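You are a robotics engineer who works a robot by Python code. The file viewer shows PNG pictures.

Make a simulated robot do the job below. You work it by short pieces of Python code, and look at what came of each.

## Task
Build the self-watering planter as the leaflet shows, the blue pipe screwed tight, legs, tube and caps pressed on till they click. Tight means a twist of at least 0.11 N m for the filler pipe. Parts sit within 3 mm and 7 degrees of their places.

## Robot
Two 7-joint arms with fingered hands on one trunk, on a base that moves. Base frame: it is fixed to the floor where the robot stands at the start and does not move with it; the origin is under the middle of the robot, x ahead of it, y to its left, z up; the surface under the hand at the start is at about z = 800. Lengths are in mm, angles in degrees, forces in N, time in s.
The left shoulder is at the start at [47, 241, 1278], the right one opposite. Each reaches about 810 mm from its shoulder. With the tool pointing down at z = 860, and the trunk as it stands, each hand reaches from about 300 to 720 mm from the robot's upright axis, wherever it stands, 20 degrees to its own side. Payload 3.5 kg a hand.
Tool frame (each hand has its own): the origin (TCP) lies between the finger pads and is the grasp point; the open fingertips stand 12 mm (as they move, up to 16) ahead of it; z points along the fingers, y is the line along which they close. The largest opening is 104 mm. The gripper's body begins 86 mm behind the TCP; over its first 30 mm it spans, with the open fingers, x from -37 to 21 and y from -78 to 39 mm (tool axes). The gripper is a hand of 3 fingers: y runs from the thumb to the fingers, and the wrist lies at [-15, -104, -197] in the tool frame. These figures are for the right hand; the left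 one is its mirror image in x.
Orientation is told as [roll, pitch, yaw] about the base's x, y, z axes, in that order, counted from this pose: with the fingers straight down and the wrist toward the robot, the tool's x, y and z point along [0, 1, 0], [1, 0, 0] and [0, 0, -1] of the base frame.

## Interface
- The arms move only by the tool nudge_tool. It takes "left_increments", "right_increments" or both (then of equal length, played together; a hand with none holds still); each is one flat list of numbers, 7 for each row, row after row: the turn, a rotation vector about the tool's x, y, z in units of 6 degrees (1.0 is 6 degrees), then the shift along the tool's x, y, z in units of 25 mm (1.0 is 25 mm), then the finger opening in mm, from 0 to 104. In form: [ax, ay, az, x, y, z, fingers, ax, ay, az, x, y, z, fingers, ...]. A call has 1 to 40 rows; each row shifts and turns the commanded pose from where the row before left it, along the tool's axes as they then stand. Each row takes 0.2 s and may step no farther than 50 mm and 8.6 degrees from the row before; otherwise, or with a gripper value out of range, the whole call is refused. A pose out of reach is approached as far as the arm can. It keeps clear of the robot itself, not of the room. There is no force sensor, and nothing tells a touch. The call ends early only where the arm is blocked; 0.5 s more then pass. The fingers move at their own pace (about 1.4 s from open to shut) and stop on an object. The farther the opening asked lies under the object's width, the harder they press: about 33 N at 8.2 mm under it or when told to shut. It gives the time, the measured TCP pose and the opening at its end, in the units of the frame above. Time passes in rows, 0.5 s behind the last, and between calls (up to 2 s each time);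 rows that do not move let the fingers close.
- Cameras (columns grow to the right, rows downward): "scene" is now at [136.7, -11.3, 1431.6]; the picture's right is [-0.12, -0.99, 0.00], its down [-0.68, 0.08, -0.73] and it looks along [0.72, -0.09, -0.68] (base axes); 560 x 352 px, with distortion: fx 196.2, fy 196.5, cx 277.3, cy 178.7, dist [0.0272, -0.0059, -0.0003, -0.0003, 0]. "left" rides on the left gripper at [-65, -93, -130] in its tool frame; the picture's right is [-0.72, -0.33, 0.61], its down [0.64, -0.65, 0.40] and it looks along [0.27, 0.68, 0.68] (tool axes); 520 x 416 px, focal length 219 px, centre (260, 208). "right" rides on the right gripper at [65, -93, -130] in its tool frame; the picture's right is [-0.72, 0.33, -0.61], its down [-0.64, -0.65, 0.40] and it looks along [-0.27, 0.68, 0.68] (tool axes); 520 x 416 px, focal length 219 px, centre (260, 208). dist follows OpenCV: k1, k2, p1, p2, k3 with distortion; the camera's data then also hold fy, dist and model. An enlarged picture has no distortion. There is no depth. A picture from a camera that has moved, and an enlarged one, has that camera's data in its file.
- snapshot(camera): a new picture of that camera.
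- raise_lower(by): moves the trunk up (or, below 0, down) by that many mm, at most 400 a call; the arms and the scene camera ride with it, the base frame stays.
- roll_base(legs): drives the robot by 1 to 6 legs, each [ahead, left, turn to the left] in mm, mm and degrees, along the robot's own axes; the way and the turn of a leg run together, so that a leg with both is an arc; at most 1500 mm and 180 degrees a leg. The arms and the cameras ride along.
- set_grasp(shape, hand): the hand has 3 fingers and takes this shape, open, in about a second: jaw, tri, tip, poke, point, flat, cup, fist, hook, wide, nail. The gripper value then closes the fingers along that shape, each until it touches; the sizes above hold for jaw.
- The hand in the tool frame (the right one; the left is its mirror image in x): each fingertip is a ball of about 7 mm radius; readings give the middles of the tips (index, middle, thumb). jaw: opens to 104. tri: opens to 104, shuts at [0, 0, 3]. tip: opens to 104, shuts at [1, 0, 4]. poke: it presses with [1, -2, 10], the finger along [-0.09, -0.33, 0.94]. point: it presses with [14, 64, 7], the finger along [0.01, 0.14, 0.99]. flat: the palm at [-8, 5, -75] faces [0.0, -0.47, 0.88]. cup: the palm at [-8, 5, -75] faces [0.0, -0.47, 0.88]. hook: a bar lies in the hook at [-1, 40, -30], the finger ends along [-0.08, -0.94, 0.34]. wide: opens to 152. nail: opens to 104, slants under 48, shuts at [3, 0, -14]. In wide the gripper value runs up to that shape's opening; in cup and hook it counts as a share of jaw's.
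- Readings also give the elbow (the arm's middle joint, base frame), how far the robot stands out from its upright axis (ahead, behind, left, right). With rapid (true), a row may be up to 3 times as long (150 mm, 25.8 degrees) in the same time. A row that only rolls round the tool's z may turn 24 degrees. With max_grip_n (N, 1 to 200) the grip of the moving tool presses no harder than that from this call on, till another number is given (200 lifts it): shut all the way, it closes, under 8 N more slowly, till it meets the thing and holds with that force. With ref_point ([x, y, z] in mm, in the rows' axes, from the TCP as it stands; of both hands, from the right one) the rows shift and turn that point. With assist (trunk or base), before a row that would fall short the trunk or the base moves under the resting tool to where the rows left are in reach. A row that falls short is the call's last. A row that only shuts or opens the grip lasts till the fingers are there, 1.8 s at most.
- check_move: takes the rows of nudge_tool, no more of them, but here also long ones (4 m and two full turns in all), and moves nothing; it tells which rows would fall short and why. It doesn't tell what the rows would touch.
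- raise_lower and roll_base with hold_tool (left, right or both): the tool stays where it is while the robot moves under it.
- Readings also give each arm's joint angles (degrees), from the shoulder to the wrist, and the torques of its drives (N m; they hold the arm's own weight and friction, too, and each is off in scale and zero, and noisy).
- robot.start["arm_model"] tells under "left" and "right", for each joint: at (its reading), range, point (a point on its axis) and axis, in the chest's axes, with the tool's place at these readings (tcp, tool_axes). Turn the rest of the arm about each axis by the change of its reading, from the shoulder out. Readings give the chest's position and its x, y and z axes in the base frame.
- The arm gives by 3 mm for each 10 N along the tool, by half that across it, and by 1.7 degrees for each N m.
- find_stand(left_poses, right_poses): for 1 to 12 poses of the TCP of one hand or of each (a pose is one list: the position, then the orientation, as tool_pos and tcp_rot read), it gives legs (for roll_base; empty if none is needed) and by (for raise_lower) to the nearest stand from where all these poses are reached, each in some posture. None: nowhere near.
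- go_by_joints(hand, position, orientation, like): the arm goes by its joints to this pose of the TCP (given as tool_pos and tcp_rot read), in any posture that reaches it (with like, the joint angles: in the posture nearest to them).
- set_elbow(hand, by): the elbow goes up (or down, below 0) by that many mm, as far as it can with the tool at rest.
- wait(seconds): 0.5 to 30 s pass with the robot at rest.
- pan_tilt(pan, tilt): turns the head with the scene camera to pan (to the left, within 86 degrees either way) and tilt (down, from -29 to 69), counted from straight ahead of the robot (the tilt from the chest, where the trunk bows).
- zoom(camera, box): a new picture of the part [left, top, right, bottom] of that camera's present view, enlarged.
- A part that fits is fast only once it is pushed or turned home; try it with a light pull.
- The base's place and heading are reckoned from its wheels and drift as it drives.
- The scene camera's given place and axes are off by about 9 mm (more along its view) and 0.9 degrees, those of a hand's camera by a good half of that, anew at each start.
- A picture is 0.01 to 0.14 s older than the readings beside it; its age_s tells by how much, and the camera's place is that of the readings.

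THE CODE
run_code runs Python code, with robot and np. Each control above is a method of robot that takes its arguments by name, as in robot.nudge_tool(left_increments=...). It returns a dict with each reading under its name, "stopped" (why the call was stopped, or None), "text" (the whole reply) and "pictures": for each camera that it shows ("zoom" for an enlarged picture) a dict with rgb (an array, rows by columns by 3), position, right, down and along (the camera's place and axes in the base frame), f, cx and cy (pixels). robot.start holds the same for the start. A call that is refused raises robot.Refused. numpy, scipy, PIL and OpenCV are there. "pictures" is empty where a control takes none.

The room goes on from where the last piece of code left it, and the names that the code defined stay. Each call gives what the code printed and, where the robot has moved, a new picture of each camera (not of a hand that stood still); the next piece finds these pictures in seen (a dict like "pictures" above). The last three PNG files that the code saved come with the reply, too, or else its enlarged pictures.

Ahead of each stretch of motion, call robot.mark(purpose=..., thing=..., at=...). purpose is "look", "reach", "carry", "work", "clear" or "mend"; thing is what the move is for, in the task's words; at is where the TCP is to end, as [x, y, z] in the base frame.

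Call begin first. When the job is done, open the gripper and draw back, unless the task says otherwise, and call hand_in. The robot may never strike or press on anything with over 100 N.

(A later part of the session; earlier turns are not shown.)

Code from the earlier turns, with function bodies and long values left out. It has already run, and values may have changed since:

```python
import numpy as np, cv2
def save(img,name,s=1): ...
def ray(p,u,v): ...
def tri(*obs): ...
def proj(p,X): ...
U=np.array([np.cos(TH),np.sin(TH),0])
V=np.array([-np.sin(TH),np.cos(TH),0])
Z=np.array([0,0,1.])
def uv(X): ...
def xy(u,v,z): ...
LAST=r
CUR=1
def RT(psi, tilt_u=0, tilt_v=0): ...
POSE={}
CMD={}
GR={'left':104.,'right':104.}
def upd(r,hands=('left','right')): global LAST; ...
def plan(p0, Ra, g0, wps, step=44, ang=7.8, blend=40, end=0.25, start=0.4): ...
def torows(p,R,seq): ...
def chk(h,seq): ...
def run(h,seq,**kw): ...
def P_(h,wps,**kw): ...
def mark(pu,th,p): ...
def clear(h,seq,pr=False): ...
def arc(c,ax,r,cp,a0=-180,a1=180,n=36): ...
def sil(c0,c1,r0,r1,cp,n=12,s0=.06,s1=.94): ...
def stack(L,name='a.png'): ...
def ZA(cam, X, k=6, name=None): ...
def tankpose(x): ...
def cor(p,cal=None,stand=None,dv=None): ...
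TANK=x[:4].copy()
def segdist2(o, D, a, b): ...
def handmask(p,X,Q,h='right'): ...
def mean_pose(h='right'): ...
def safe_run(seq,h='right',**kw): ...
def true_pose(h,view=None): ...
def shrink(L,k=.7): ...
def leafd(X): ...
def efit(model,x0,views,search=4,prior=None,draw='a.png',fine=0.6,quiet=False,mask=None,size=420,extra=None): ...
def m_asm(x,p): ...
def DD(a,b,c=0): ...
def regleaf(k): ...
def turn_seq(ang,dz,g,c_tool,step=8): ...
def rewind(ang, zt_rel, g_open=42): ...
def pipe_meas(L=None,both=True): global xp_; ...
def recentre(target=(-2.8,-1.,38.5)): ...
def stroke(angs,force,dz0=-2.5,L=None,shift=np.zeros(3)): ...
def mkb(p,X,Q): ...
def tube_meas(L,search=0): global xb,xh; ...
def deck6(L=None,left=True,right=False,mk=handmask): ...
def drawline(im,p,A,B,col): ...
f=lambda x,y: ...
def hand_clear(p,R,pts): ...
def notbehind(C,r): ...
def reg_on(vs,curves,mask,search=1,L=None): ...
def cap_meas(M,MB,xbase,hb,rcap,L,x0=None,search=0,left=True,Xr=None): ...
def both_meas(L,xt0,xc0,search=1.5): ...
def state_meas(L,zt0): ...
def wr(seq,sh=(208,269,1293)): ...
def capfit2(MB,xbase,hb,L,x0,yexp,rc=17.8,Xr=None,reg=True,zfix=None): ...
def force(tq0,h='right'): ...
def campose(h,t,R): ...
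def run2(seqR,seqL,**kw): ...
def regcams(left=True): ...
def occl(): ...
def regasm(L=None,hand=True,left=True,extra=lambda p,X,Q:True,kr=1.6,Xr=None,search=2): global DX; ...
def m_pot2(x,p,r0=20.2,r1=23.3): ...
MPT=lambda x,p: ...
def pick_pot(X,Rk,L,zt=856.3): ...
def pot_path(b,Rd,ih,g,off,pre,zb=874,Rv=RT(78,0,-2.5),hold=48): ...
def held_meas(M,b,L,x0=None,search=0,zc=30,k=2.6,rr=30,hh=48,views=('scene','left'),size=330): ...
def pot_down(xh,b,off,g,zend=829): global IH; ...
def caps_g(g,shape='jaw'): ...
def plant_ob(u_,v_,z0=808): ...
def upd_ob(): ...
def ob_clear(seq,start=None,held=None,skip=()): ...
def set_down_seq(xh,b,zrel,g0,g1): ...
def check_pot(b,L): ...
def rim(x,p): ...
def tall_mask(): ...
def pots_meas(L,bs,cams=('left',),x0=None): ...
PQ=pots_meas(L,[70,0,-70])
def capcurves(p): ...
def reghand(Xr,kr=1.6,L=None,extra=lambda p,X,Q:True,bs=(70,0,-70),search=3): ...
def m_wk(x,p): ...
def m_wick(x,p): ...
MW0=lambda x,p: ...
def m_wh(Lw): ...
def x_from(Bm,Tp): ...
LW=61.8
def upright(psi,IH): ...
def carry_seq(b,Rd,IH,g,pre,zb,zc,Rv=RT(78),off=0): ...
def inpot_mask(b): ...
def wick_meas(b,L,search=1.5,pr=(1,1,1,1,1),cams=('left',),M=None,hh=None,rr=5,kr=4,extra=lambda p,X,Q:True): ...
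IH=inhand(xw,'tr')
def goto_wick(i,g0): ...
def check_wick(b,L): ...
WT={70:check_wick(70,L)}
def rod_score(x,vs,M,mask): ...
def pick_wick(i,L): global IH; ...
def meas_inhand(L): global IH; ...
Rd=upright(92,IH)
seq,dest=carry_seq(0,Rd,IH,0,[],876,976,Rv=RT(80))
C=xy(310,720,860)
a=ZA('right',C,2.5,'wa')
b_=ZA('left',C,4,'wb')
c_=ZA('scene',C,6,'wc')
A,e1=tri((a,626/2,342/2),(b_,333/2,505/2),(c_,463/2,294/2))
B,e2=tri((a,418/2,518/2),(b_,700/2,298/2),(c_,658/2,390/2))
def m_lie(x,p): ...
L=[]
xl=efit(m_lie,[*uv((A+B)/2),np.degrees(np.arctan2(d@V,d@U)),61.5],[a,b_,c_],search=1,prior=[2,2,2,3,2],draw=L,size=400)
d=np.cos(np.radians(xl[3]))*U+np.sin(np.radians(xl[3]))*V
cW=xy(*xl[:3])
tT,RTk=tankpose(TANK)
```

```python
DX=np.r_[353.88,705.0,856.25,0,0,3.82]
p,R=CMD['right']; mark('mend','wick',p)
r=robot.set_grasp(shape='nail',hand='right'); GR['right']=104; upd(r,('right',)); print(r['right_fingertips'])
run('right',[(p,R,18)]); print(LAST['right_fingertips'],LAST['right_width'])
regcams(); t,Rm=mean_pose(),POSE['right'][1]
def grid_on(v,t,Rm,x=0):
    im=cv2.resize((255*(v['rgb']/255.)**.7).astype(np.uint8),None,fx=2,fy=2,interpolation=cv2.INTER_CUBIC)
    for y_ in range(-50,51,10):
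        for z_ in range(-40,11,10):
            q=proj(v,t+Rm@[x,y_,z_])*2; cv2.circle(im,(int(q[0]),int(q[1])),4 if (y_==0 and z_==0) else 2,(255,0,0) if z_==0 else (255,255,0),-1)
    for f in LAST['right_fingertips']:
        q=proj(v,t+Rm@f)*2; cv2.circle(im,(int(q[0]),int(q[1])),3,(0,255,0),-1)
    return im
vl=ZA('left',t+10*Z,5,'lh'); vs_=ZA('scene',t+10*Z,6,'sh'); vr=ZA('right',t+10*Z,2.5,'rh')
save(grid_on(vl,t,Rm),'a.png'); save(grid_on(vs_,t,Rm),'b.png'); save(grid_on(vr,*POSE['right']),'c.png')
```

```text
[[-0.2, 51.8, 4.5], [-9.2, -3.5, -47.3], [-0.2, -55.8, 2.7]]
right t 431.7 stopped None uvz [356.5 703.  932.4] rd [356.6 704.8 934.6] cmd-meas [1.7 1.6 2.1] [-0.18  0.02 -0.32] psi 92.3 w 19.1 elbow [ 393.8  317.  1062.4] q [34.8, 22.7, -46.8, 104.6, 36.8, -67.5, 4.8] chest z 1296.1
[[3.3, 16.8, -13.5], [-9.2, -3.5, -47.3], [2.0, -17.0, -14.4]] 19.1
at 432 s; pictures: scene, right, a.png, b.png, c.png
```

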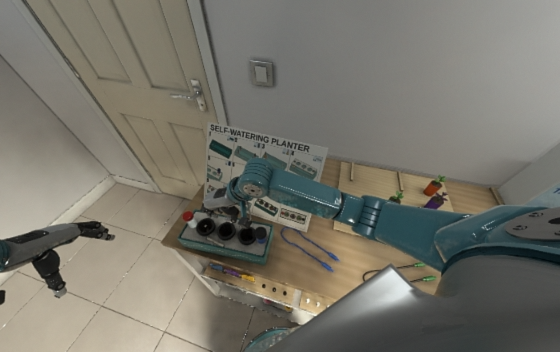

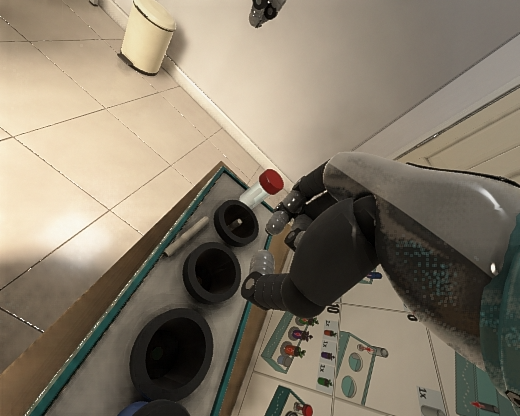

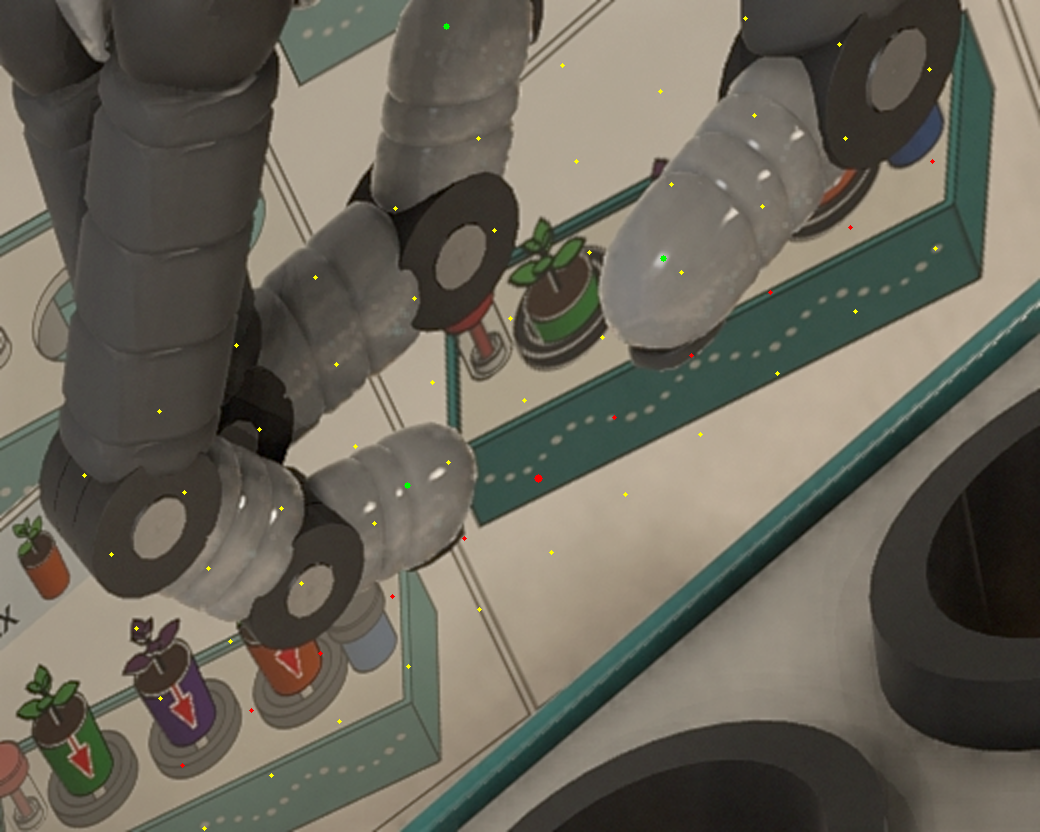

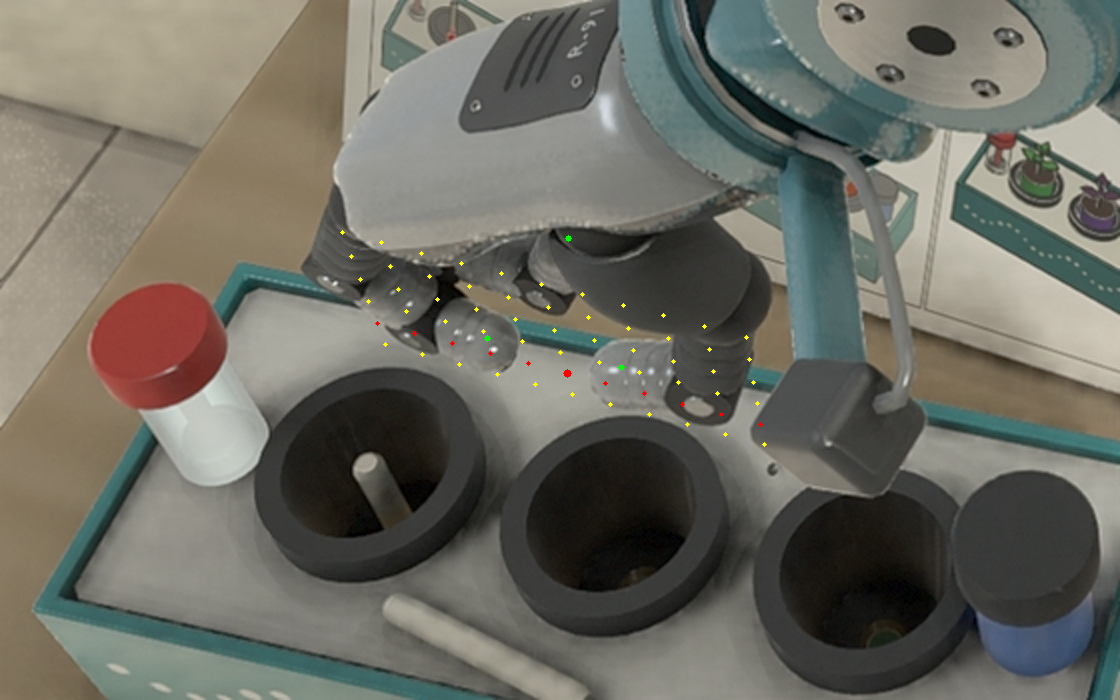

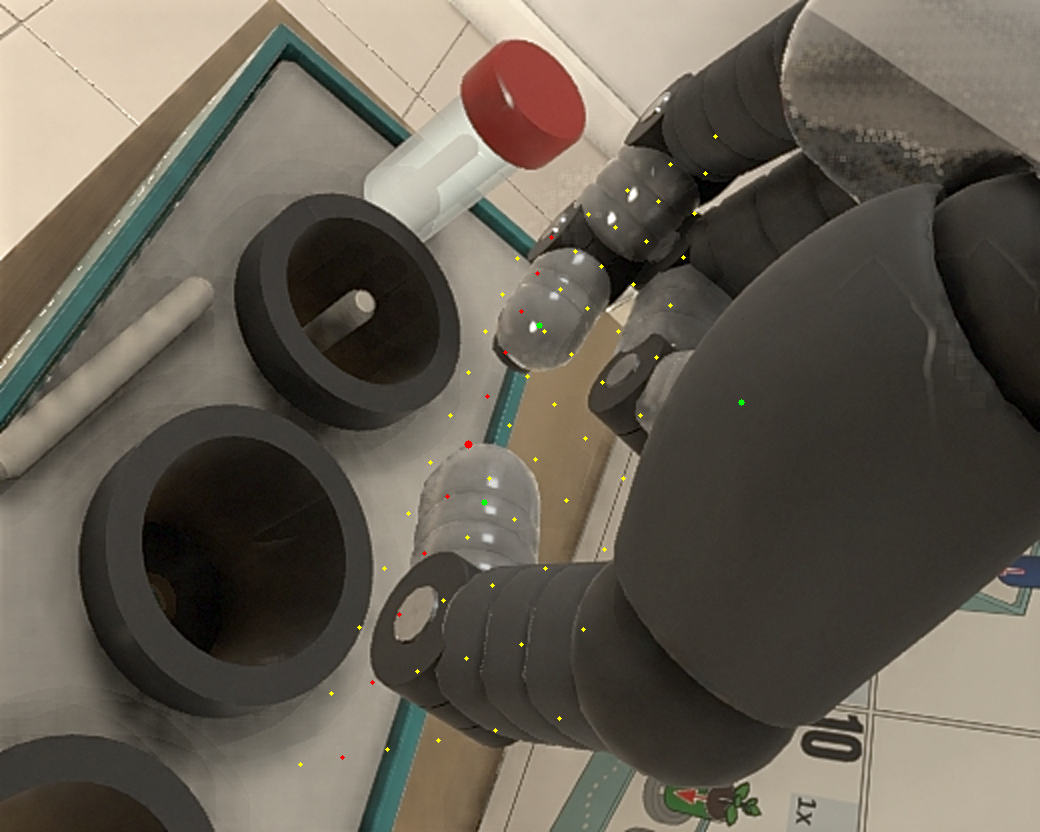

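```python
def toolpt(*obs):
    X,e=tri(*[(v,a_/2,b2/2) for v,a_,b2 in obs]); return (Rm.T@(X-t)).round(1),e
print('index DIP hub',toolpt((vl,311,590),(vs_,415,336),(vr,556,228)))
print('index PIP hub',toolpt((vl,160,527),(vs_,330,283),(vr,660,108)))
print('thumb IP hub',toolpt((vl,896,70),(vs_,698,406),(vr,416,613)))
print('middle DIP hub',toolpt((vl,461,257),(vs_,538,299),(vr,624,370)))
def on_x(v,px,py,x):
    o,d=ray(v,px/2,py/2); o=Rm.T@(o-t); d=Rm.T@d; return (o+d*(x-o[0])/d[0]).round(1)
print('thumb nail',[on_x(vl,*q,5) for q in[(632,352),(660,368),(700,352),(722,326)]])
print('index nail',[on_x(vl,*q,6) for q in[(462,537),(445,558),(420,570)]],[on_x(vr,*q,4) for q in[(494,340),(505,362),(522,371)]])
im=np.concatenate([ZA('left',t+Rm@[2,10,-12],6)['rgb'][60:360,100:420],ZA('left',t+Rm@[2,-14,-12],6)['rgb'][60:360,100:420]],1); save((255*(im/255.)**.7).astype(np.uint8),'a.png',2.2)
```

```text
index DIP hub (array([  8.6,  32.8, -14.6]), [0.4, 0.6, 0.4])
index PIP hub (array([ 10.9,  48. , -35.6]), [0.4, 0.3, 0.3])
thumb IP hub (array([  9. , -40. , -18.8]), [0.1, 0.4, 0.4])
middle DIP hub (array([ -2. ,   3.3, -29.1]), [0.1, 0.3, 0.2])
thumb nail [array([  5. , -10.3,  -9.2]), array([  5. , -13.3,  -5. ]), array([  5. , -18.1,  -3.2]), array([  5. , -21. ,  -4.1])]
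index nail [array([ 6. , 13.1, -4.7]), array([ 6. , 15.6, -3.8]), array([ 6. , 18.7, -4.8])] [array([ 4. , 18.3,  0.2]), array([ 4. , 10.2, -6.3]), array([  4. ,   5.5, -12.5])]
at 432 s; pictures: a.png
```

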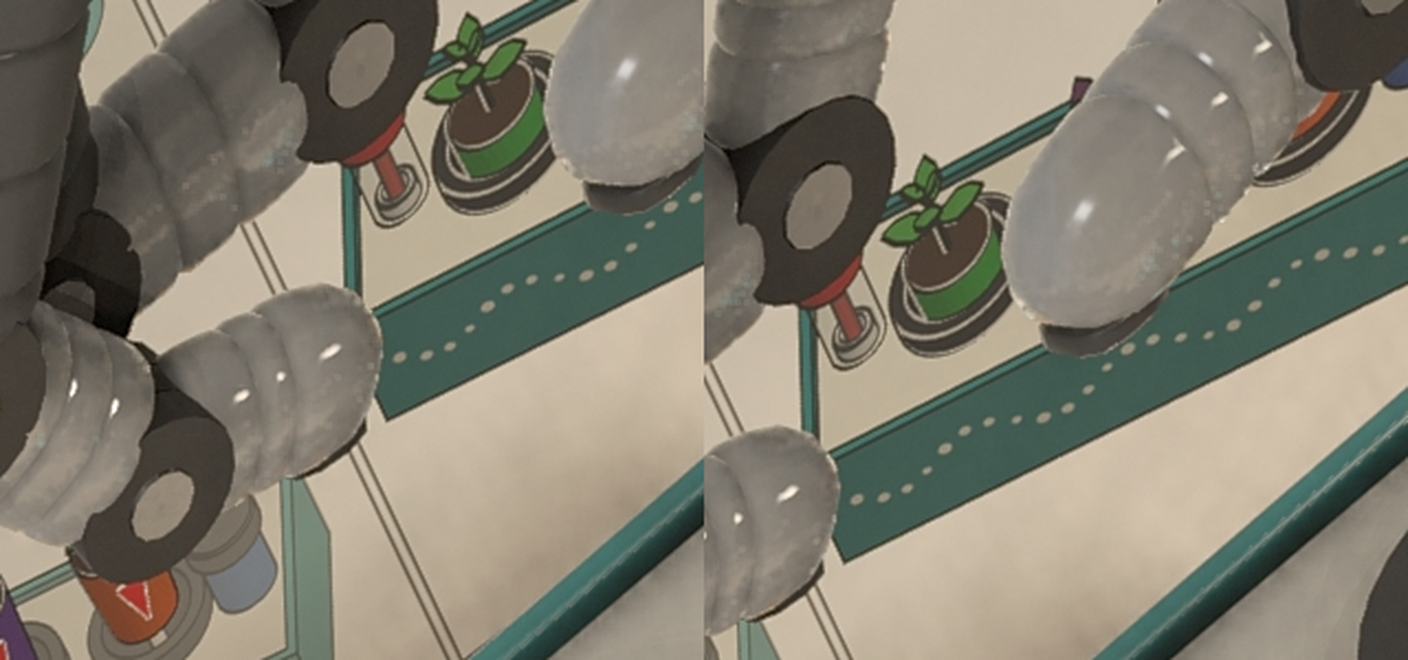

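```python
print('middle PIP hub',on_x(vl,240,437,-3))
xl[2]=860.2; xl[:2]-=[.25,.3]
dW=np.cos(np.radians(xl[3]))*U+np.sin(np.radians(xl[3]))*V; cW=xy(*xl[:3])
Rn=RT(-4,0,2.5); N0=xy(*((PQ[70]+PQ[0])/2),860.2); aD=DD(1,0,0)-DD(0,0,0); Nn=N0-6*aD
yh=RT(-4)[:,1]; sol=np.linalg.lstsq(np.stack([yh,-dW],1)[:2],(cW-Nn)[:2],rcond=None)[0]; Pn=Nn+sol[0]*yh; print('pinch on rod',uv(Pn),'s',sol[1],'from notch point',sol[0])
Pc=Pn-1.2*yh
def nail_pose(zn): return xy(*uv(Pc)[:2],zn)-Rn@[2.7,0,-6.3]
hov=nail_pose(872)+3.5*U
seq=P_('right',[(xy(325,730,905),RT(15),17),(hov+12*Z,Rn,17),(hov,Rn,17)],blend=[15,6],step=20,ang=8); print(uv(hov),wr(seq)); r=chk('right',seq)
```

```text
middle PIP hub [ -3.   31.2 -29.1]
pinch on rod [315.4 741.  860.2] s 19.95638975355767 from notch point -29.870963034597956
[317.2 738.4 865.7] [398, 395, 393, 393, 397, 403, 412, 423, 436, 451, 468, 487, 503, 511, 513]
15 rows: every row is in reach
at 432 s; pictures: scene
```

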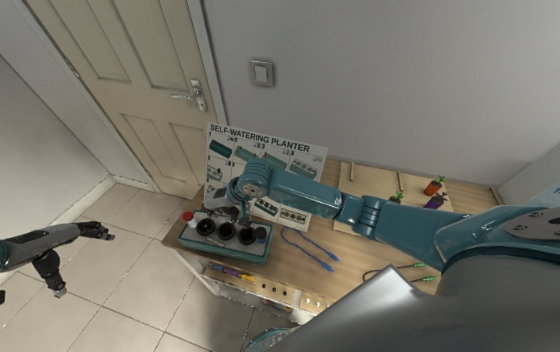

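```python
Rn=RT(-4,0,1.2); hov=nail_pose(873)+3.5*U
seq=P_('right',[(xy(325,730,905),RT(15),17),(hov+12*Z,Rn,17),(hov,Rn,17)],blend=[15,6],step=20,ang=8)
mark('mend','wick',hov); safe_run(seq); print(LAST['right_fingertips'])
def nailmask(p,X,Q):
    t,R=POSE['right']; I,M,T=[np.array(x) for x in LAST['right_fingertips']]; o=p['position']; D=X-o; dist=np.linalg.norm(D,axis=1); D=D/dist[:,None]; ok=np.ones(len(X),bool)
    Dp=I+[0,16,-1]; Pp=np.array([3.5,I[1]+30,-36]); IP=T+[-1,-23,-4.5]; MC=np.array([0,-45,-52.])
    for a,b,r in [(I,Dp,9),(Dp,Pp,10),(Pp,np.array([6,38,-65.]),12),(T,IP,10),(IP,MC,12.5),(MC,np.array([0,-28,-80.]),16),(np.array([0,-32,-62.]),np.array([0,-28,-85.]),23),(np.array([-10,31,-29.]),np.array([-9,3,-29.]),11),(np.array([-9,3,-29.]),M,9),(np.array([-4,-55,-135.]),np.array([-4,25,-75.]),30),(np.array([-15,-104,-197.]),np.array([-10,-60,-145.]),50)]:
        if p['cam']=='right' and a[2]<-190: continue
        d,tt=segdist2(o,D,t+R@a,t+R@b); ok&=~((d<r)&(tt<dist+2)&(tt>0))
    return ok
regcams(); L=[]; reghand(xy(335,735,865),L=L,extra=nailmask); t,Rm=true_pose('right','tr')
print('tcp',uv(t),'nail mid',uv(t+Rm@[2.7,0,-6.3]),'want',uv(Pc),'DIP',uv(t+Rm@[2.5,32,-14.6]),'want',uv(Nn))
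vr=ZA('right',xy(325,738,865),3,'rh'); vl=ZA('left',xy(325,738,865),5,'lh')
x2=efit(m_lie,xl,[vr,vl],search=1,prior=[1,1,.1,2,.1],mask=nailmask,draw=L,size=400); stack(L)
save(np.concatenate([vr['rgb'],vl['rgb']],1),'b.png',1.5)
```

```text
right t 435.2 stopped None uvz [314.4 737.6 866.3] rd [314.6 739.7 864.8] cmd-meas [2.9 0.8 0.4] [ 0.   -0.05 -0.61] psi -3.4 w 18.0 elbow [ 271.6  457.8 1065.7] q [38.6, -12.0, -59.4, 67.7, -11.2, -104.9, 101.4] chest z 1295.1
[[2.9, 16.3, -13.7], [-9.2, -3.5, -47.3], [2.0, -17.0, -14.4]]
hand cam offset [-0.1   1.81 -1.76]
tcp [314.3 739.4 864.5] nail mid [314.6 742.1 870.8] want [314.2 741.1 860.2] DIP [346.7 740.  878.4] want [345.2 738.9 860.2]
[312.38 720.44 860.2   79.48  62.41] ['12/18 0.17', '24/29 0.16']
at 435 s; pictures: scene, right, a.png, b.png
```

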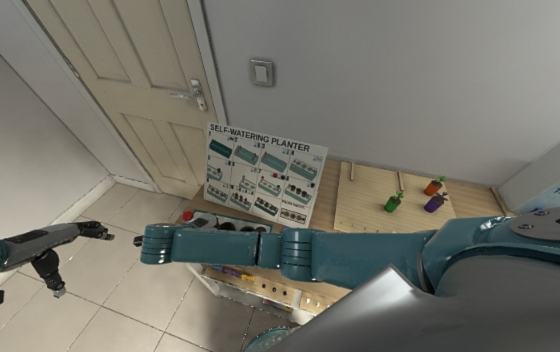

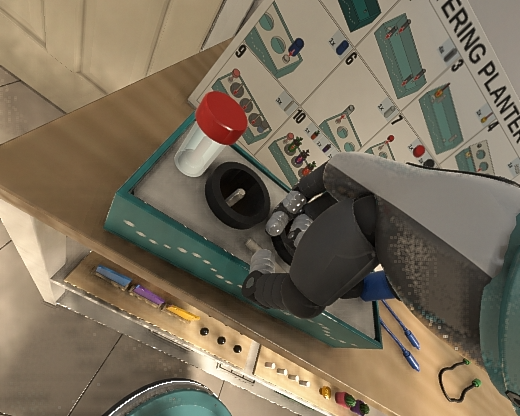

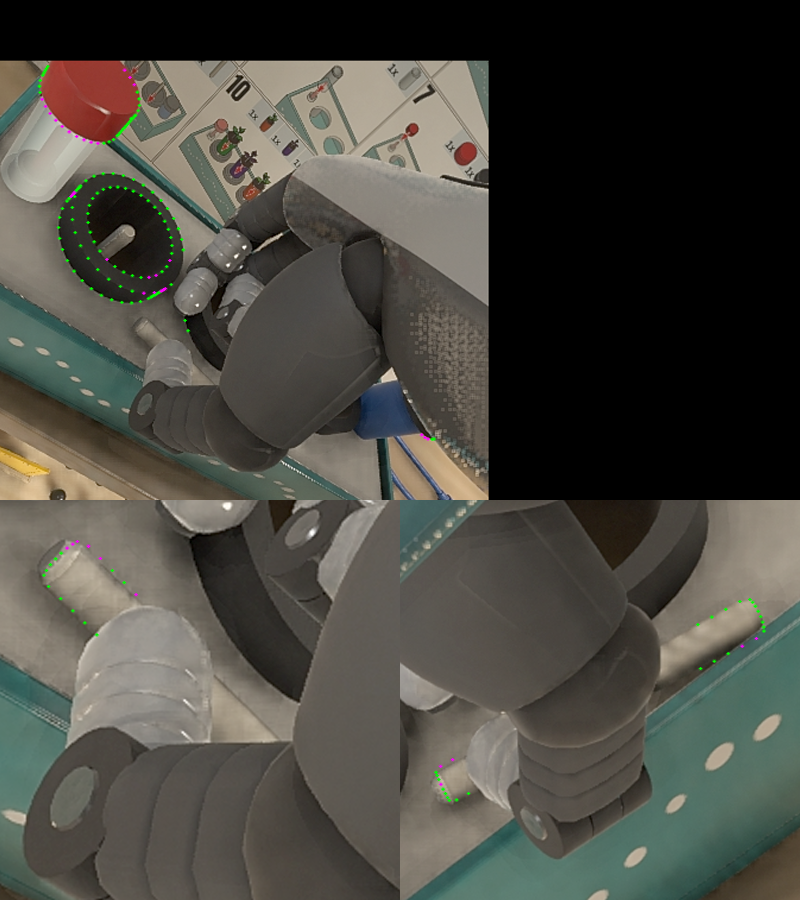

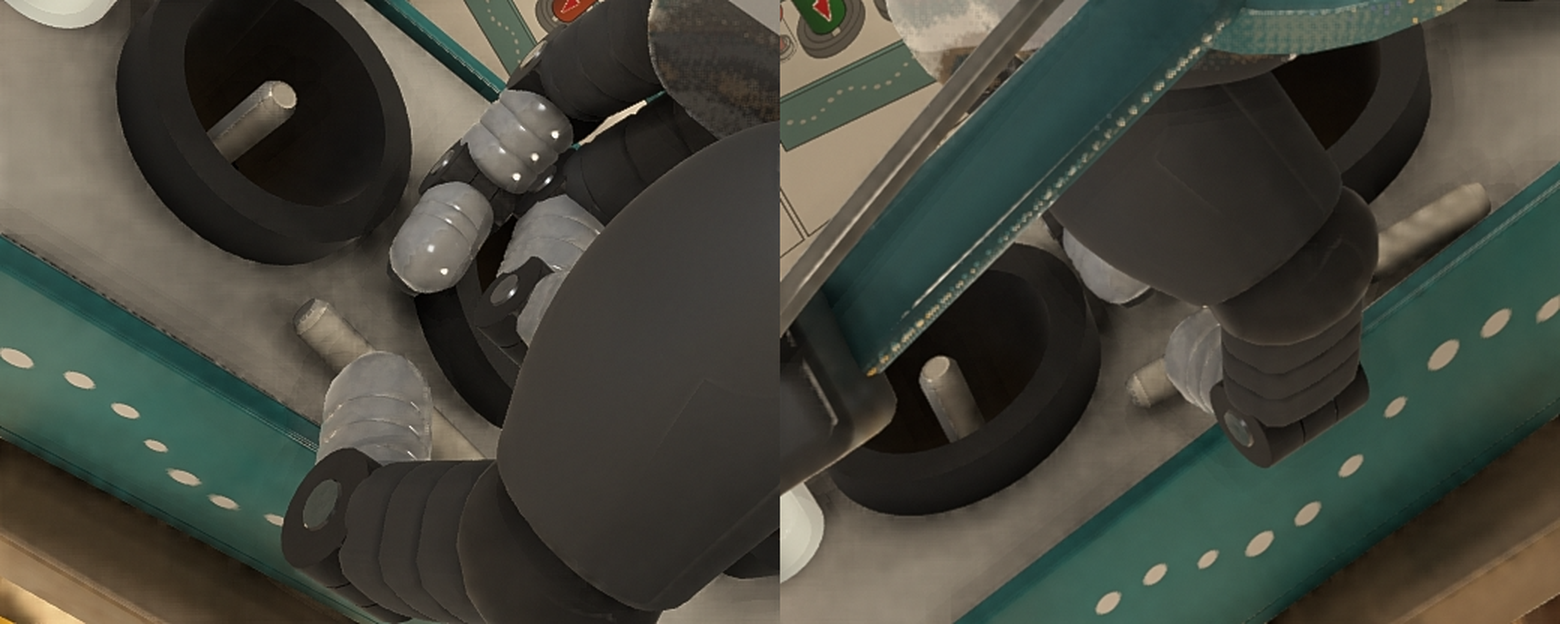

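```python
tq0=np.array(LAST['right_joint torques']); p,R=CMD['right']; e=-1.0*V-.2*U; pn0=p+e
run('right',[(pn0-3*Z,R,17),(pn0-7*Z,R,17),(pn0-10.5*Z,R,17),(pn0-13.5*Z,R,17)])
print('force',force(tq0),LAST['right_fingertips'])
def nail_look(L):
    regcams(); PQ.update(pots_meas_m(L,[70,0,-70]))
    reghand(xy(335,735,865),L=None,extra=nailmask,bs=(70,)); t,Rm=true_pose('right','tr'); print('tcp',uv(t),'nail mid',uv(t+Rm@[2.7,0,-6.3]))
    vr=ZA('right',xy(325,738,862),3,'rh'); vl=ZA('left',xy(325,738,862),5,'lh'); save((255*(np.concatenate([vr['rgb'],vl['rgb']],1)/255.)**.8).astype(np.uint8),'b.png',1.5); return vr,vl
def pots_meas_m(L,bs):
    out={}; oc=tall_mask()
    for b in bs:
        v=ZA('left',DD(0,b,6),5,'lh'); x=efit(rim,PQ[b],[v],search=1.5,prior=[3,3],mask=lambda p,X,Q:oc(p,X,Q)&nailmask(p,X,Q)&handmask(p,X,Q),draw=L,size=250,quiet=True); print('pot',b,x.round(2),'moved',(x-PQ[b]).round(2)); out[b]=x
    return out
PQ0={k:v.copy() for k,v in PQ.items()}; L=[]; vr,vl=nail_look(L); shrink(L,1)
```

```text
right t 436.4 stopped None uvz [312.6 736.  852.3] rd [314.4 738.2 853.2] cmd-meas [4.6 1.4 0.9] [-0.11 -0.23 -0.7 ] psi -3.3 w 18.0 elbow [ 284.9  456.9 1070.9] q [41.7, -10.0, -65.9, 65.9, -3.7, -103.4, 106.8] chest z 1295.5
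force [-1.9  1.5  1.8] [[2.9, 16.3, -13.7], [-9.2, -3.5, -47.3], [1.9, -17.1, -15.5]]
pot 70 [348.63 773.32] moved [-0.08 -0.93]
pot 0 [353.73 704.41] moved [0. 0.]
pot -70 [358.32 634.48] moved [0. 0.]
hand cam offset [0.85 2.14 0.4 ]
tcp [313.4 738.1 852.7] nail mid [313.7 740.8 859. ]
at 436 s; pictures: scene, right, b.png, a.png
```

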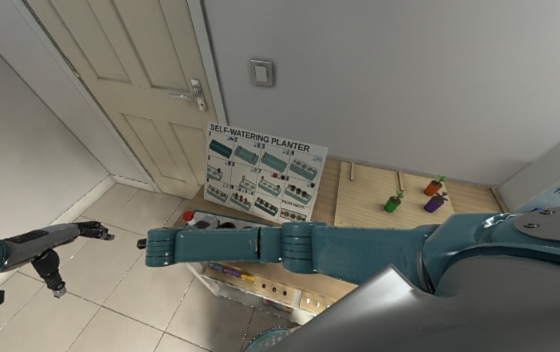

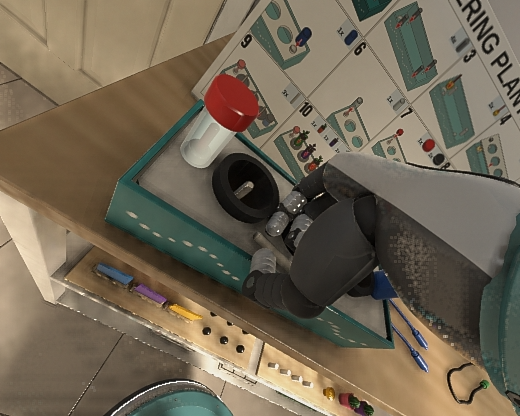

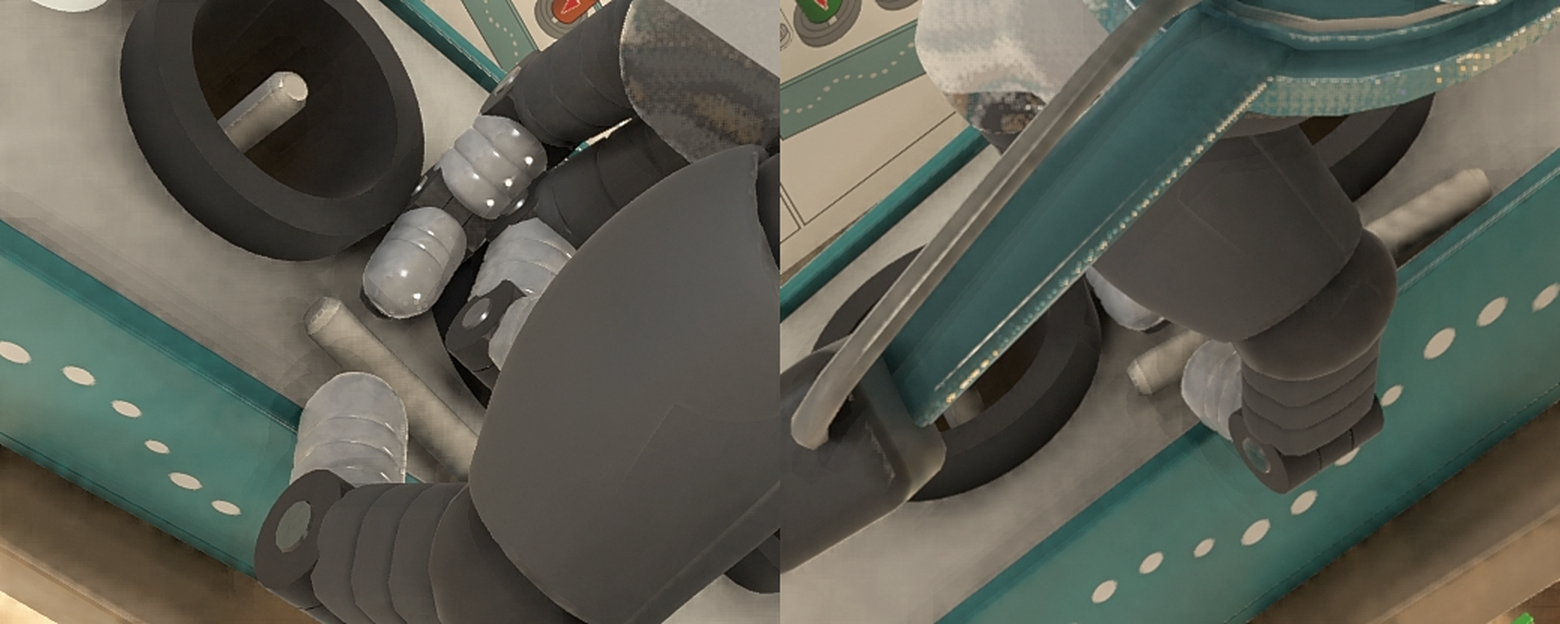

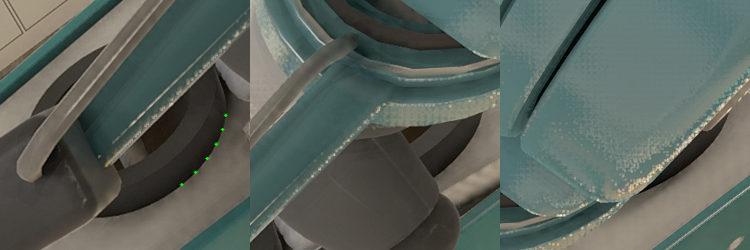

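```python
PQ={k:v.copy() for k,v in PQ0.items()}
p,R=CMD['right']; G=p-3.6*Z+1.2*U
run('right',[(p-2*Z+1.2*U,R,17),(G,R,17),(G,R,0)],max_grip_n=5)
print('force',force(tq0),LAST['right_fingertips'])
regcams(); reghand(xy(335,735,865),L=None,extra=nailmask,bs=(70,)); t,Rm=true_pose('right','tr'); print('tcp',uv(t),'nail mid',uv(t+Rm@[2.7,0,-6.3]))
vr=ZA('right',xy(320,738,862),5,'rh'); vl=ZA('left',xy(320,738,862),6,'lh'); save((255*(np.concatenate([vr['rgb'],vl['rgb']],1)/255.)**.8).astype(np.uint8),'b.png',1.5)
```

```text
right t 438.6 stopped None uvz [313.8 737.1 852.2] rd [313.6 739.1 853.6] cmd-meas [ 4.5  0.3 -2.6] [-0.26 -0.22 -0.73] psi -3.3 w 3.0 elbow [ 293.8  461.1 1075.3] q [43.5, -9.3, -68.6, 65.7, -0.2, -103.1, 109.0] chest z 1295.2
force [-4.8  0.3  7.8] [[4.2, 6.1, -13.0], [-8.4, -4.3, -52.3], [1.9, -11.9, -15.9]]
hand cam offset [ 0.13  0.48 -0.78]
tcp [314.  737.6 851.4] nail mid [314.3 740.3 857.8]
at 439 s; pictures: scene, right, b.png
```

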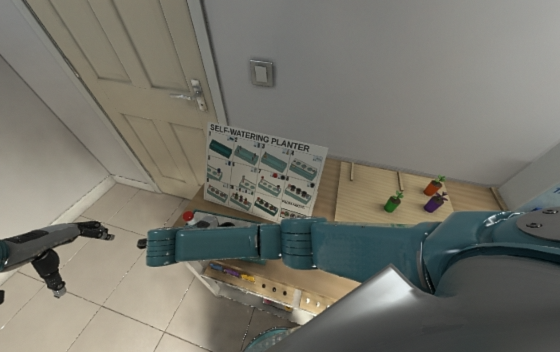

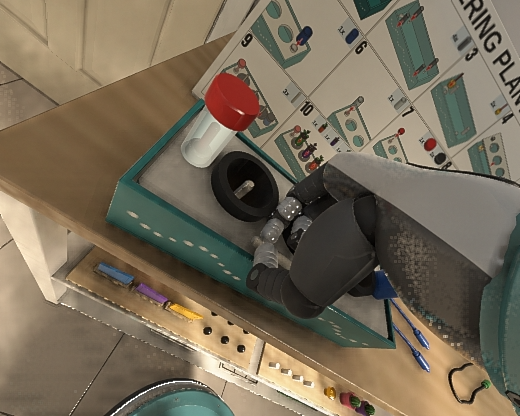

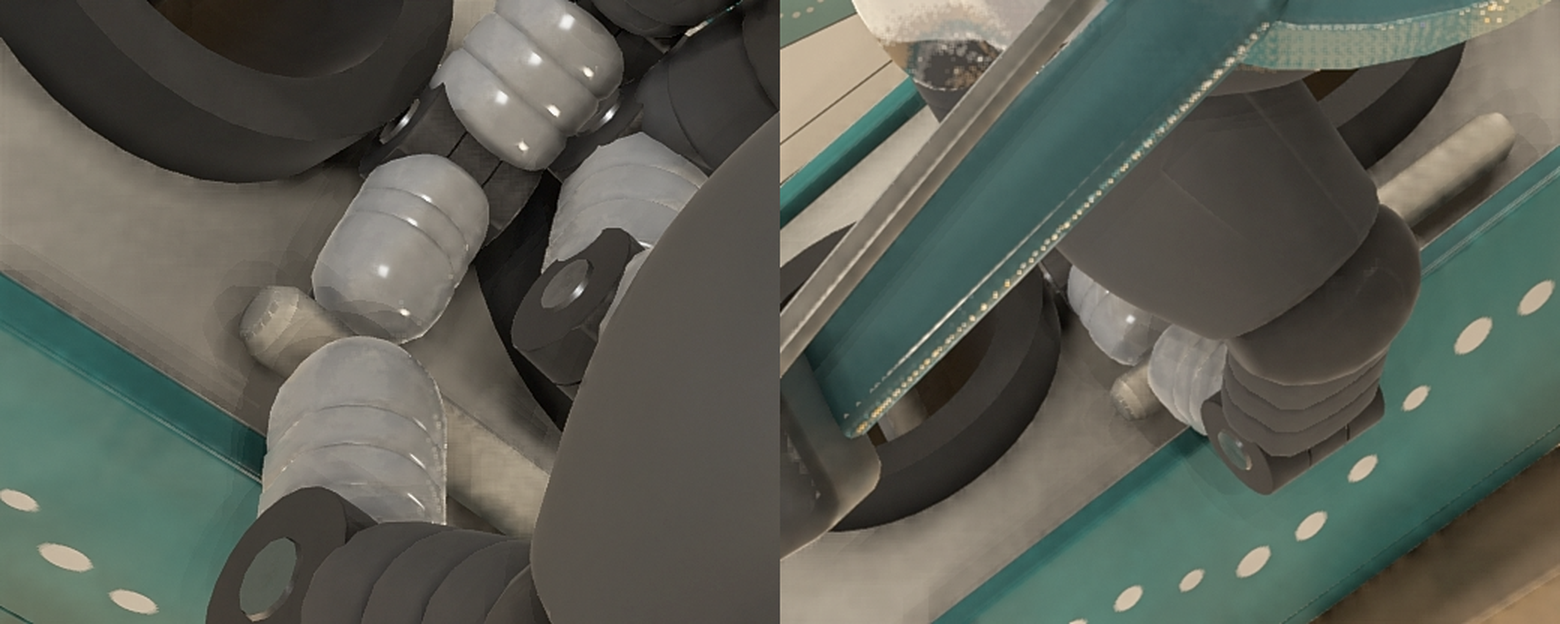

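```python
p,R=CMD['right']
run('right',[(p+2.5*Z,R,0),(p+5*Z,R,0),(p+8*Z,R,0),(p+12*Z,R,0)])
print('force',force(tq0),LAST['right_fingertips'])
regcams(); reghand(xy(335,735,865),L=None,extra=nailmask,bs=(70,)); t,Rm=true_pose('right','tr'); print('tcp',uv(t),'nail mid',uv(t+Rm@[2.7,0,-6.3]))
vr=ZA('right',xy(318,734,866),4,'rh'); vl=ZA('left',xy(318,728,866),5,'lh'); save((255*(np.concatenate([vr['rgb'],vl['rgb']],1)/255.)**.8).astype(np.uint8),'b.png',1.5)
```

```text
right t 439.8 stopped None uvz [315.5 736.7 860.4] rd [315.  737.  860.2] cmd-meas [2.9 0.7 1.2] [-0.07 -0.07 -0.64] psi -3.4 w 1.6 elbow [ 306.5  466.1 1082.4] q [47.7, -7.5, -74.2, 67.5, 7.3, -104.6, 112.9] chest z 1295.6
force [-2.3 -0.1 -1.4] [[4.2, 6.1, -13.0], [-7.9, -3.1, -56.8], [2.8, -12.4, -14.5]]
hand cam offset [-0.19 -0.51 -1.01]
tcp [315.3 736.2 859.4] nail mid [315.6 738.9 865.7]
at 440 s; pictures: scene, right, b.png
```

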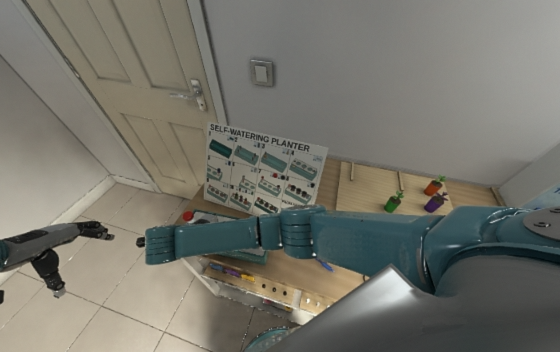

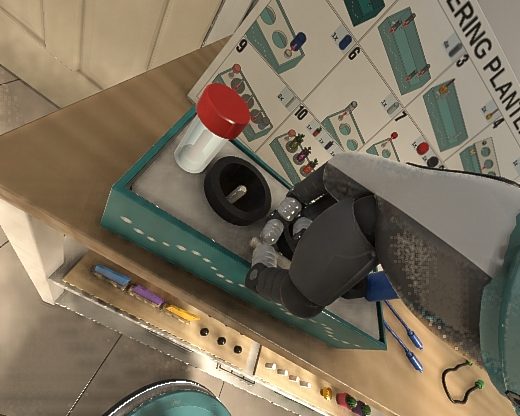

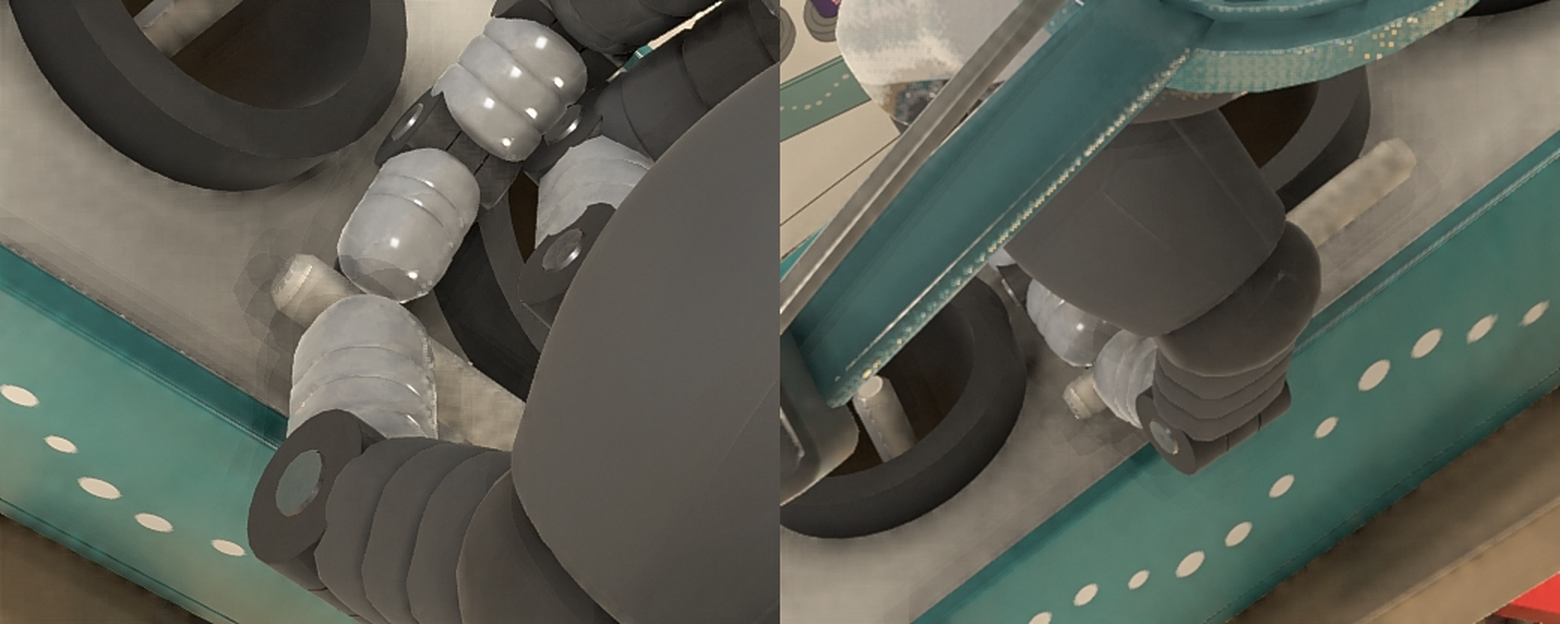

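```python
def dir_of(x): return np.cos(np.radians(x[4]))*(np.cos(np.radians(x[3]))*U+np.sin(np.radians(x[3]))*V)+np.sin(np.radians(x[4]))*Z
def m_rod(x,p):
    d=dir_of(x); c=xy(*x[:3]); c0=c-LW/2*d; c1=c+LW/2*d; o=sil(c0,c1,3.95,3.95,p['position'],n=30,s0=.03,s1=.97)
    for e_,dd in((c0,-d),(c1,d)):
        o.append(arc(e_,dd,2.7,p['position'],-175,175,10) if (p['position']-e_)@dd>0 else arc(e_-1.2*dd,dd,3.7,p['position'],-70,70,8))
    return o
A,e1=tri((vr,290/1.5,282/1.5),(vl,(1076-780)/1.5,402/1.5)); o,d=ray(vl,(1406-780)/1.5,153/1.5); ts=np.linspace(300,450,1500); P=o+ts[:,None]*d; k=np.argsort(abs(np.linalg.norm(P-A,axis=1)-61))[:12]; print(uv(A),e1,[uv(P[i]).tolist() for i in sorted(k)[::3]])
L=[]; best=None
for i in (min(k),max(k)):
    B=P[i]; d=(A-B)/np.linalg.norm(A-B); x0=[*uv((A+B)/2),np.degrees(np.arctan2(d@V,d@U)),np.degrees(np.arcsin(d[2]))]
    xr=efit(m_rod,x0,[vr,vl],search=.6,prior=[2,2,2,5,5],mask=nailmask,draw=L,size=330); d=dir_of(xr); c=xy(*xr[:3]); print(' dir tool',(Rm.T@d).round(3),'left end tool',(Rm.T@(c+LW/2*d-t)).round(1))
stack(L)
```

```text
[308.7 751.4 871.5] [0.2, 0.2] [[285.8, 703.5, 901.7], [286.0, 703.4, 901.4], [307.8, 690.7, 875.8], [308.0, 690.6, 875.6]]
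[298.21 728.07 885.83  62.87 -31.63] ['13/13 0.25', '16/17 0.22']
 dir tool [0.779 0.355 0.518] left end tool [ 15.   -6.2 -10.1]
[307.43 721.89 874.89  91.89  -0.91] ['12/13 0.20', '15/20 0.19']
 dir tool [ 0.996 -0.091  0.019] left end tool [ 16.1 -10.1 -14.8]
at 440 s; pictures: a.png
```

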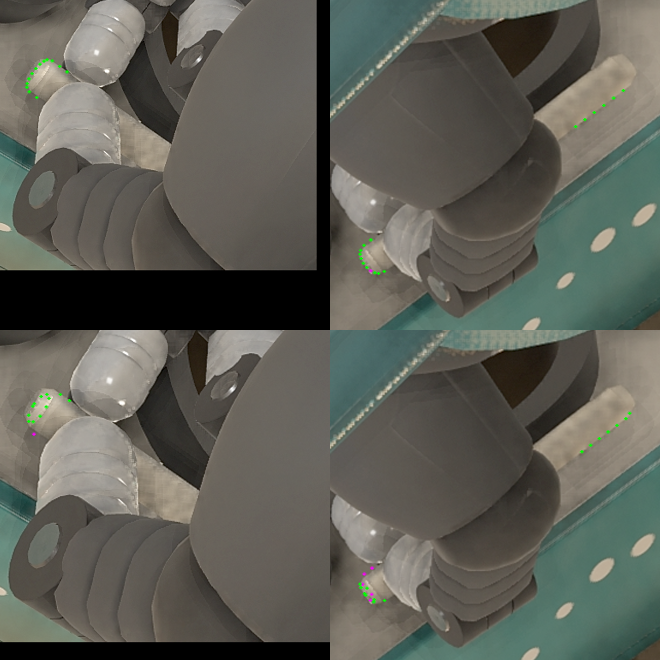

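```python
p,R=CMD['right']; Rl_=RT(90); dest=xy(483.5,286,812+8.7+12)-Rl_@[3.3,-3.2,0]-Z*17.4*1+1.5*U
dest=xy(483.5,286,812+14)-Rl_@[3.3,-3.2,-8.7]+1.0*U
w=[(p+25*Z,R,0),(xy(368,680,930),RT(25),0),(xy(402,540,930),RT(58),0),(xy(455,365,895),RT(80),0),(dest+14*Z,Rl_,0),(dest,Rl_,0)]
seq=P_('right',w,blend=[12,40,40,50,8],step=36,start=.3); clear('right',seq); print(uv(dest),wr(seq)); ob_clear(seq,start=(p+20*Z,R,0),skip=('p_left','p_mid'))
mark('mend','wick',dest); safe_run(seq); print(LAST['right_fingertips'])
regcams(); t=mean_pose(); Rm=POSE['right'][1]; Pp=t+Rm@[3.3,-3.2,-8.7]; C=Pp+18*U
vr=ZA('right',C,3.5,'rh'); vs_=ZA('scene',C,6,'sh'); save(np.concatenate([cv2.resize(vr['rgb'],(780,624)),cv2.resize(vs_['rgb'][71:279,150:410],(780,624))],1),'b.png')
PQ.update(pots_meas(None,[70,0,-70],cams=('scene','left'),x0=PQ)); L=[]; WT[70]=check_wick(70,L); stack(L)
```

```text
min leaflet dist finger,thumb,knuckle,cam,wrist [ 66  79  74 229 218]
[487.8 289.2 817.3] [511, 493, 464, 436, 407, 378, 347, 320, 298, 284, 278, 278, 284, 296, 314, 339, 367, 392, 408, 414]
clearances {'pipe': (12, 7), 'p_right': (41, 4)}
Traceback (most recent call last):
  File "code214", line 5, in <module>
    mark('mend','wick',dest); safe_run(seq); print(LAST['right_fingertips'])
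                              ~~~~~~~~^^^^^
  File "code59", line 12, in safe_run
    c=robot.check_move(**{h+'_increments':torows(*CMD[h],seq)}); assert 'every row' in c['text'],c['text']; return run(h,seq,**kw)
                                                                        ^^^^^^^^^^^^^^^^^^^^^^^^
AssertionError: right hand would fall short: row 20 (row 20: joint 1 at its end (1 is at the shoulder); short by 7.0 mm and 0.0 degrees; another posture of the arm reaches the last pose; with assist the robot looks for a place from which the rows are in reach)
right fingertips at the last pose, as now bent (base frame): [[565.0, -45.0, 828.0], [570.0, -59.0, 872.0], [556.0, -60.0, 830.0]]
at 440 s; pictures: scene
```

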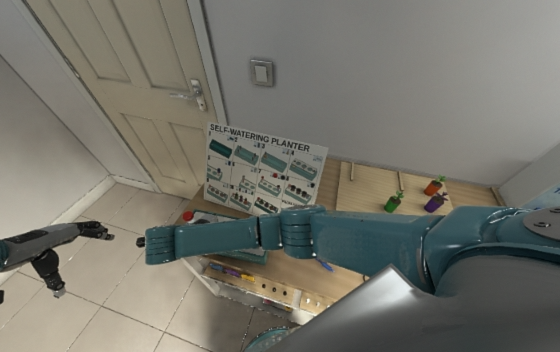

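```python
def short(seq):
    r=robot.check_move(right_increments=torows(*CMD['right'],seq)); s=r['text'].split('\n')[0]; return 'OK' if 'every row' in s else s[27:125]
def lay_seq(v_,psi,psv=80,zv=895):
    Rl_=RT(psi); dest=xy(483.5,v_,812+14)-Rl_@[3.3,-3.2,-8.7]+1.0*U
    w=[(p+25*Z,R,0),(xy(368,680,930),RT(25),0),(xy(402,540,930),RT(58),0),(xy(455,max(365,v_+45),zv),RT(psv),0),(dest+14*Z,Rl_,0),(dest,Rl_,0)]
    return P_('right',w,blend=[12,40,40,50,8],step=36,start=.3),dest,Rl_
print(RT(90,45)[:,2]@U, RT(90,45)[:,0]@Z)
for v_,psi,psv in [(286,90,80),(326,90,80),(286,75,70),(326,75,70),(286,105,90),(326,105,90),(246,90,80),(286,60,62)]:
    seq,dest,Rl_=lay_seq(v_,psi,psv); s2=plan(dest,Rl_,0,[(dest-15*Z,Rl_,0)],step=15)
    print(v_,psi,len(seq),short(seq+s2))
```

```text
-0.7071067811865476 0.7071067811865476
286 90 20 : row 20, 21, 22, 23 (row 20: joint 1 at its end (1 is at the shoulder); short by 7.0 mm and 0.0 d
326 90 19 OK
286 75 20 OK
326 75 19 OK
286 105 20 OK
326 105 19 OK
246 90 21 OK
286 60 20 OK
at 440 s; pictures: scene
```

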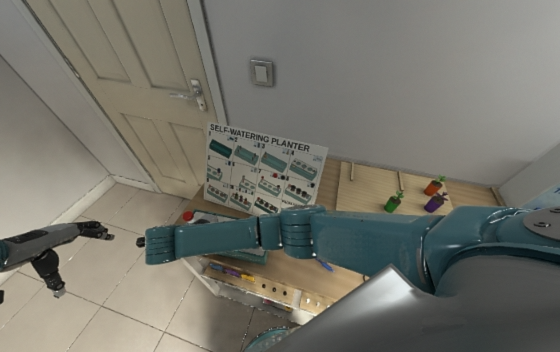

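```python
def chain(v_,psi,psf,al=50):
    Rl_=RT(psi); dest=xy(483.5,v_,826)-Rl_@[3.3,-3.2,-8.7]; Rg=RT(psi,-al); G=xy(476,v_,812); Rf=RT(psf,90-al); H=xy(*PQ[0],0)
    w=[(p+25*Z,R),(xy(368,680,930),RT(25)),(xy(402,540,930),RT(58)),(xy(455,v_+45,895),RT(80)),(dest,Rl_),(dest-14*Z,Rl_),(dest+15*Z,Rl_),(G+20*Z-15*U,Rg),(G,Rg),(G+25*Z,Rg),(xy(465,v_+40,890),RT(psi-10,0)),(xy(405,540,975),RT(psf+10,90-al)),(H+975*Z,Rf),(H+878*Z,Rf)]
    return [(a_,b2,0) for a_,b2 in w]
for v_,psi,psf in [(326,90,50),(326,90,65),(326,90,80),(326,75,55),(246,90,55)]:
    s_=chain(v_,psi,psf); print(v_,psi,psf,short(s_),wr(s_)); clear('right',s_)
```

```text
326 90 50 : row 11, 13, 14 (row 11: joint 5 at its end (1 is at the shoulder); short by 18.0 mm and 13.0 deg [505, 397, 284, 315, 407, 417, 397, 344, 368, 345, 326, 337, 369, 424]
min leaflet dist finger,thumb,knuckle,cam,wrist [ 84 107  69 211 154]
326 90 65 : row 11, 13, 14 (row 11: joint 5 at its end (1 is at the shoulder); short by 18.0 mm and 13.0 deg [505, 397, 284, 315, 407, 417, 397, 344, 368, 345, 326, 376, 403, 454]
min leaflet dist finger,thumb,knuckle,cam,wrist [ 84 107  69 189 113]
326 90 80 : row 11, 13, 14 (row 11: joint 5 at its end (1 is at the shoulder); short by 18.0 mm and 13.0 deg [505, 397, 284, 315, 407, 417, 397, 344, 368, 345, 326, 414, 442, 489]
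min leaflet dist finger,thumb,knuckle,cam,wrist [ 84 107  69 167  78]
326 75 55 OK [505, 397, 284, 315, 388, 398, 378, 335, 358, 334, 306, 350, 379, 433]
min leaflet dist finger,thumb,knuckle,cam,wrist [ 84 107  63 204 140]
246 90 55 OK [505, 397, 284, 326, 423, 432, 413, 364, 386, 365, 338, 350, 379, 433]
min leaflet dist finger,thumb,knuckle,cam,wrist [105 115 105 204 140]
at 440 s; pictures: scene
```

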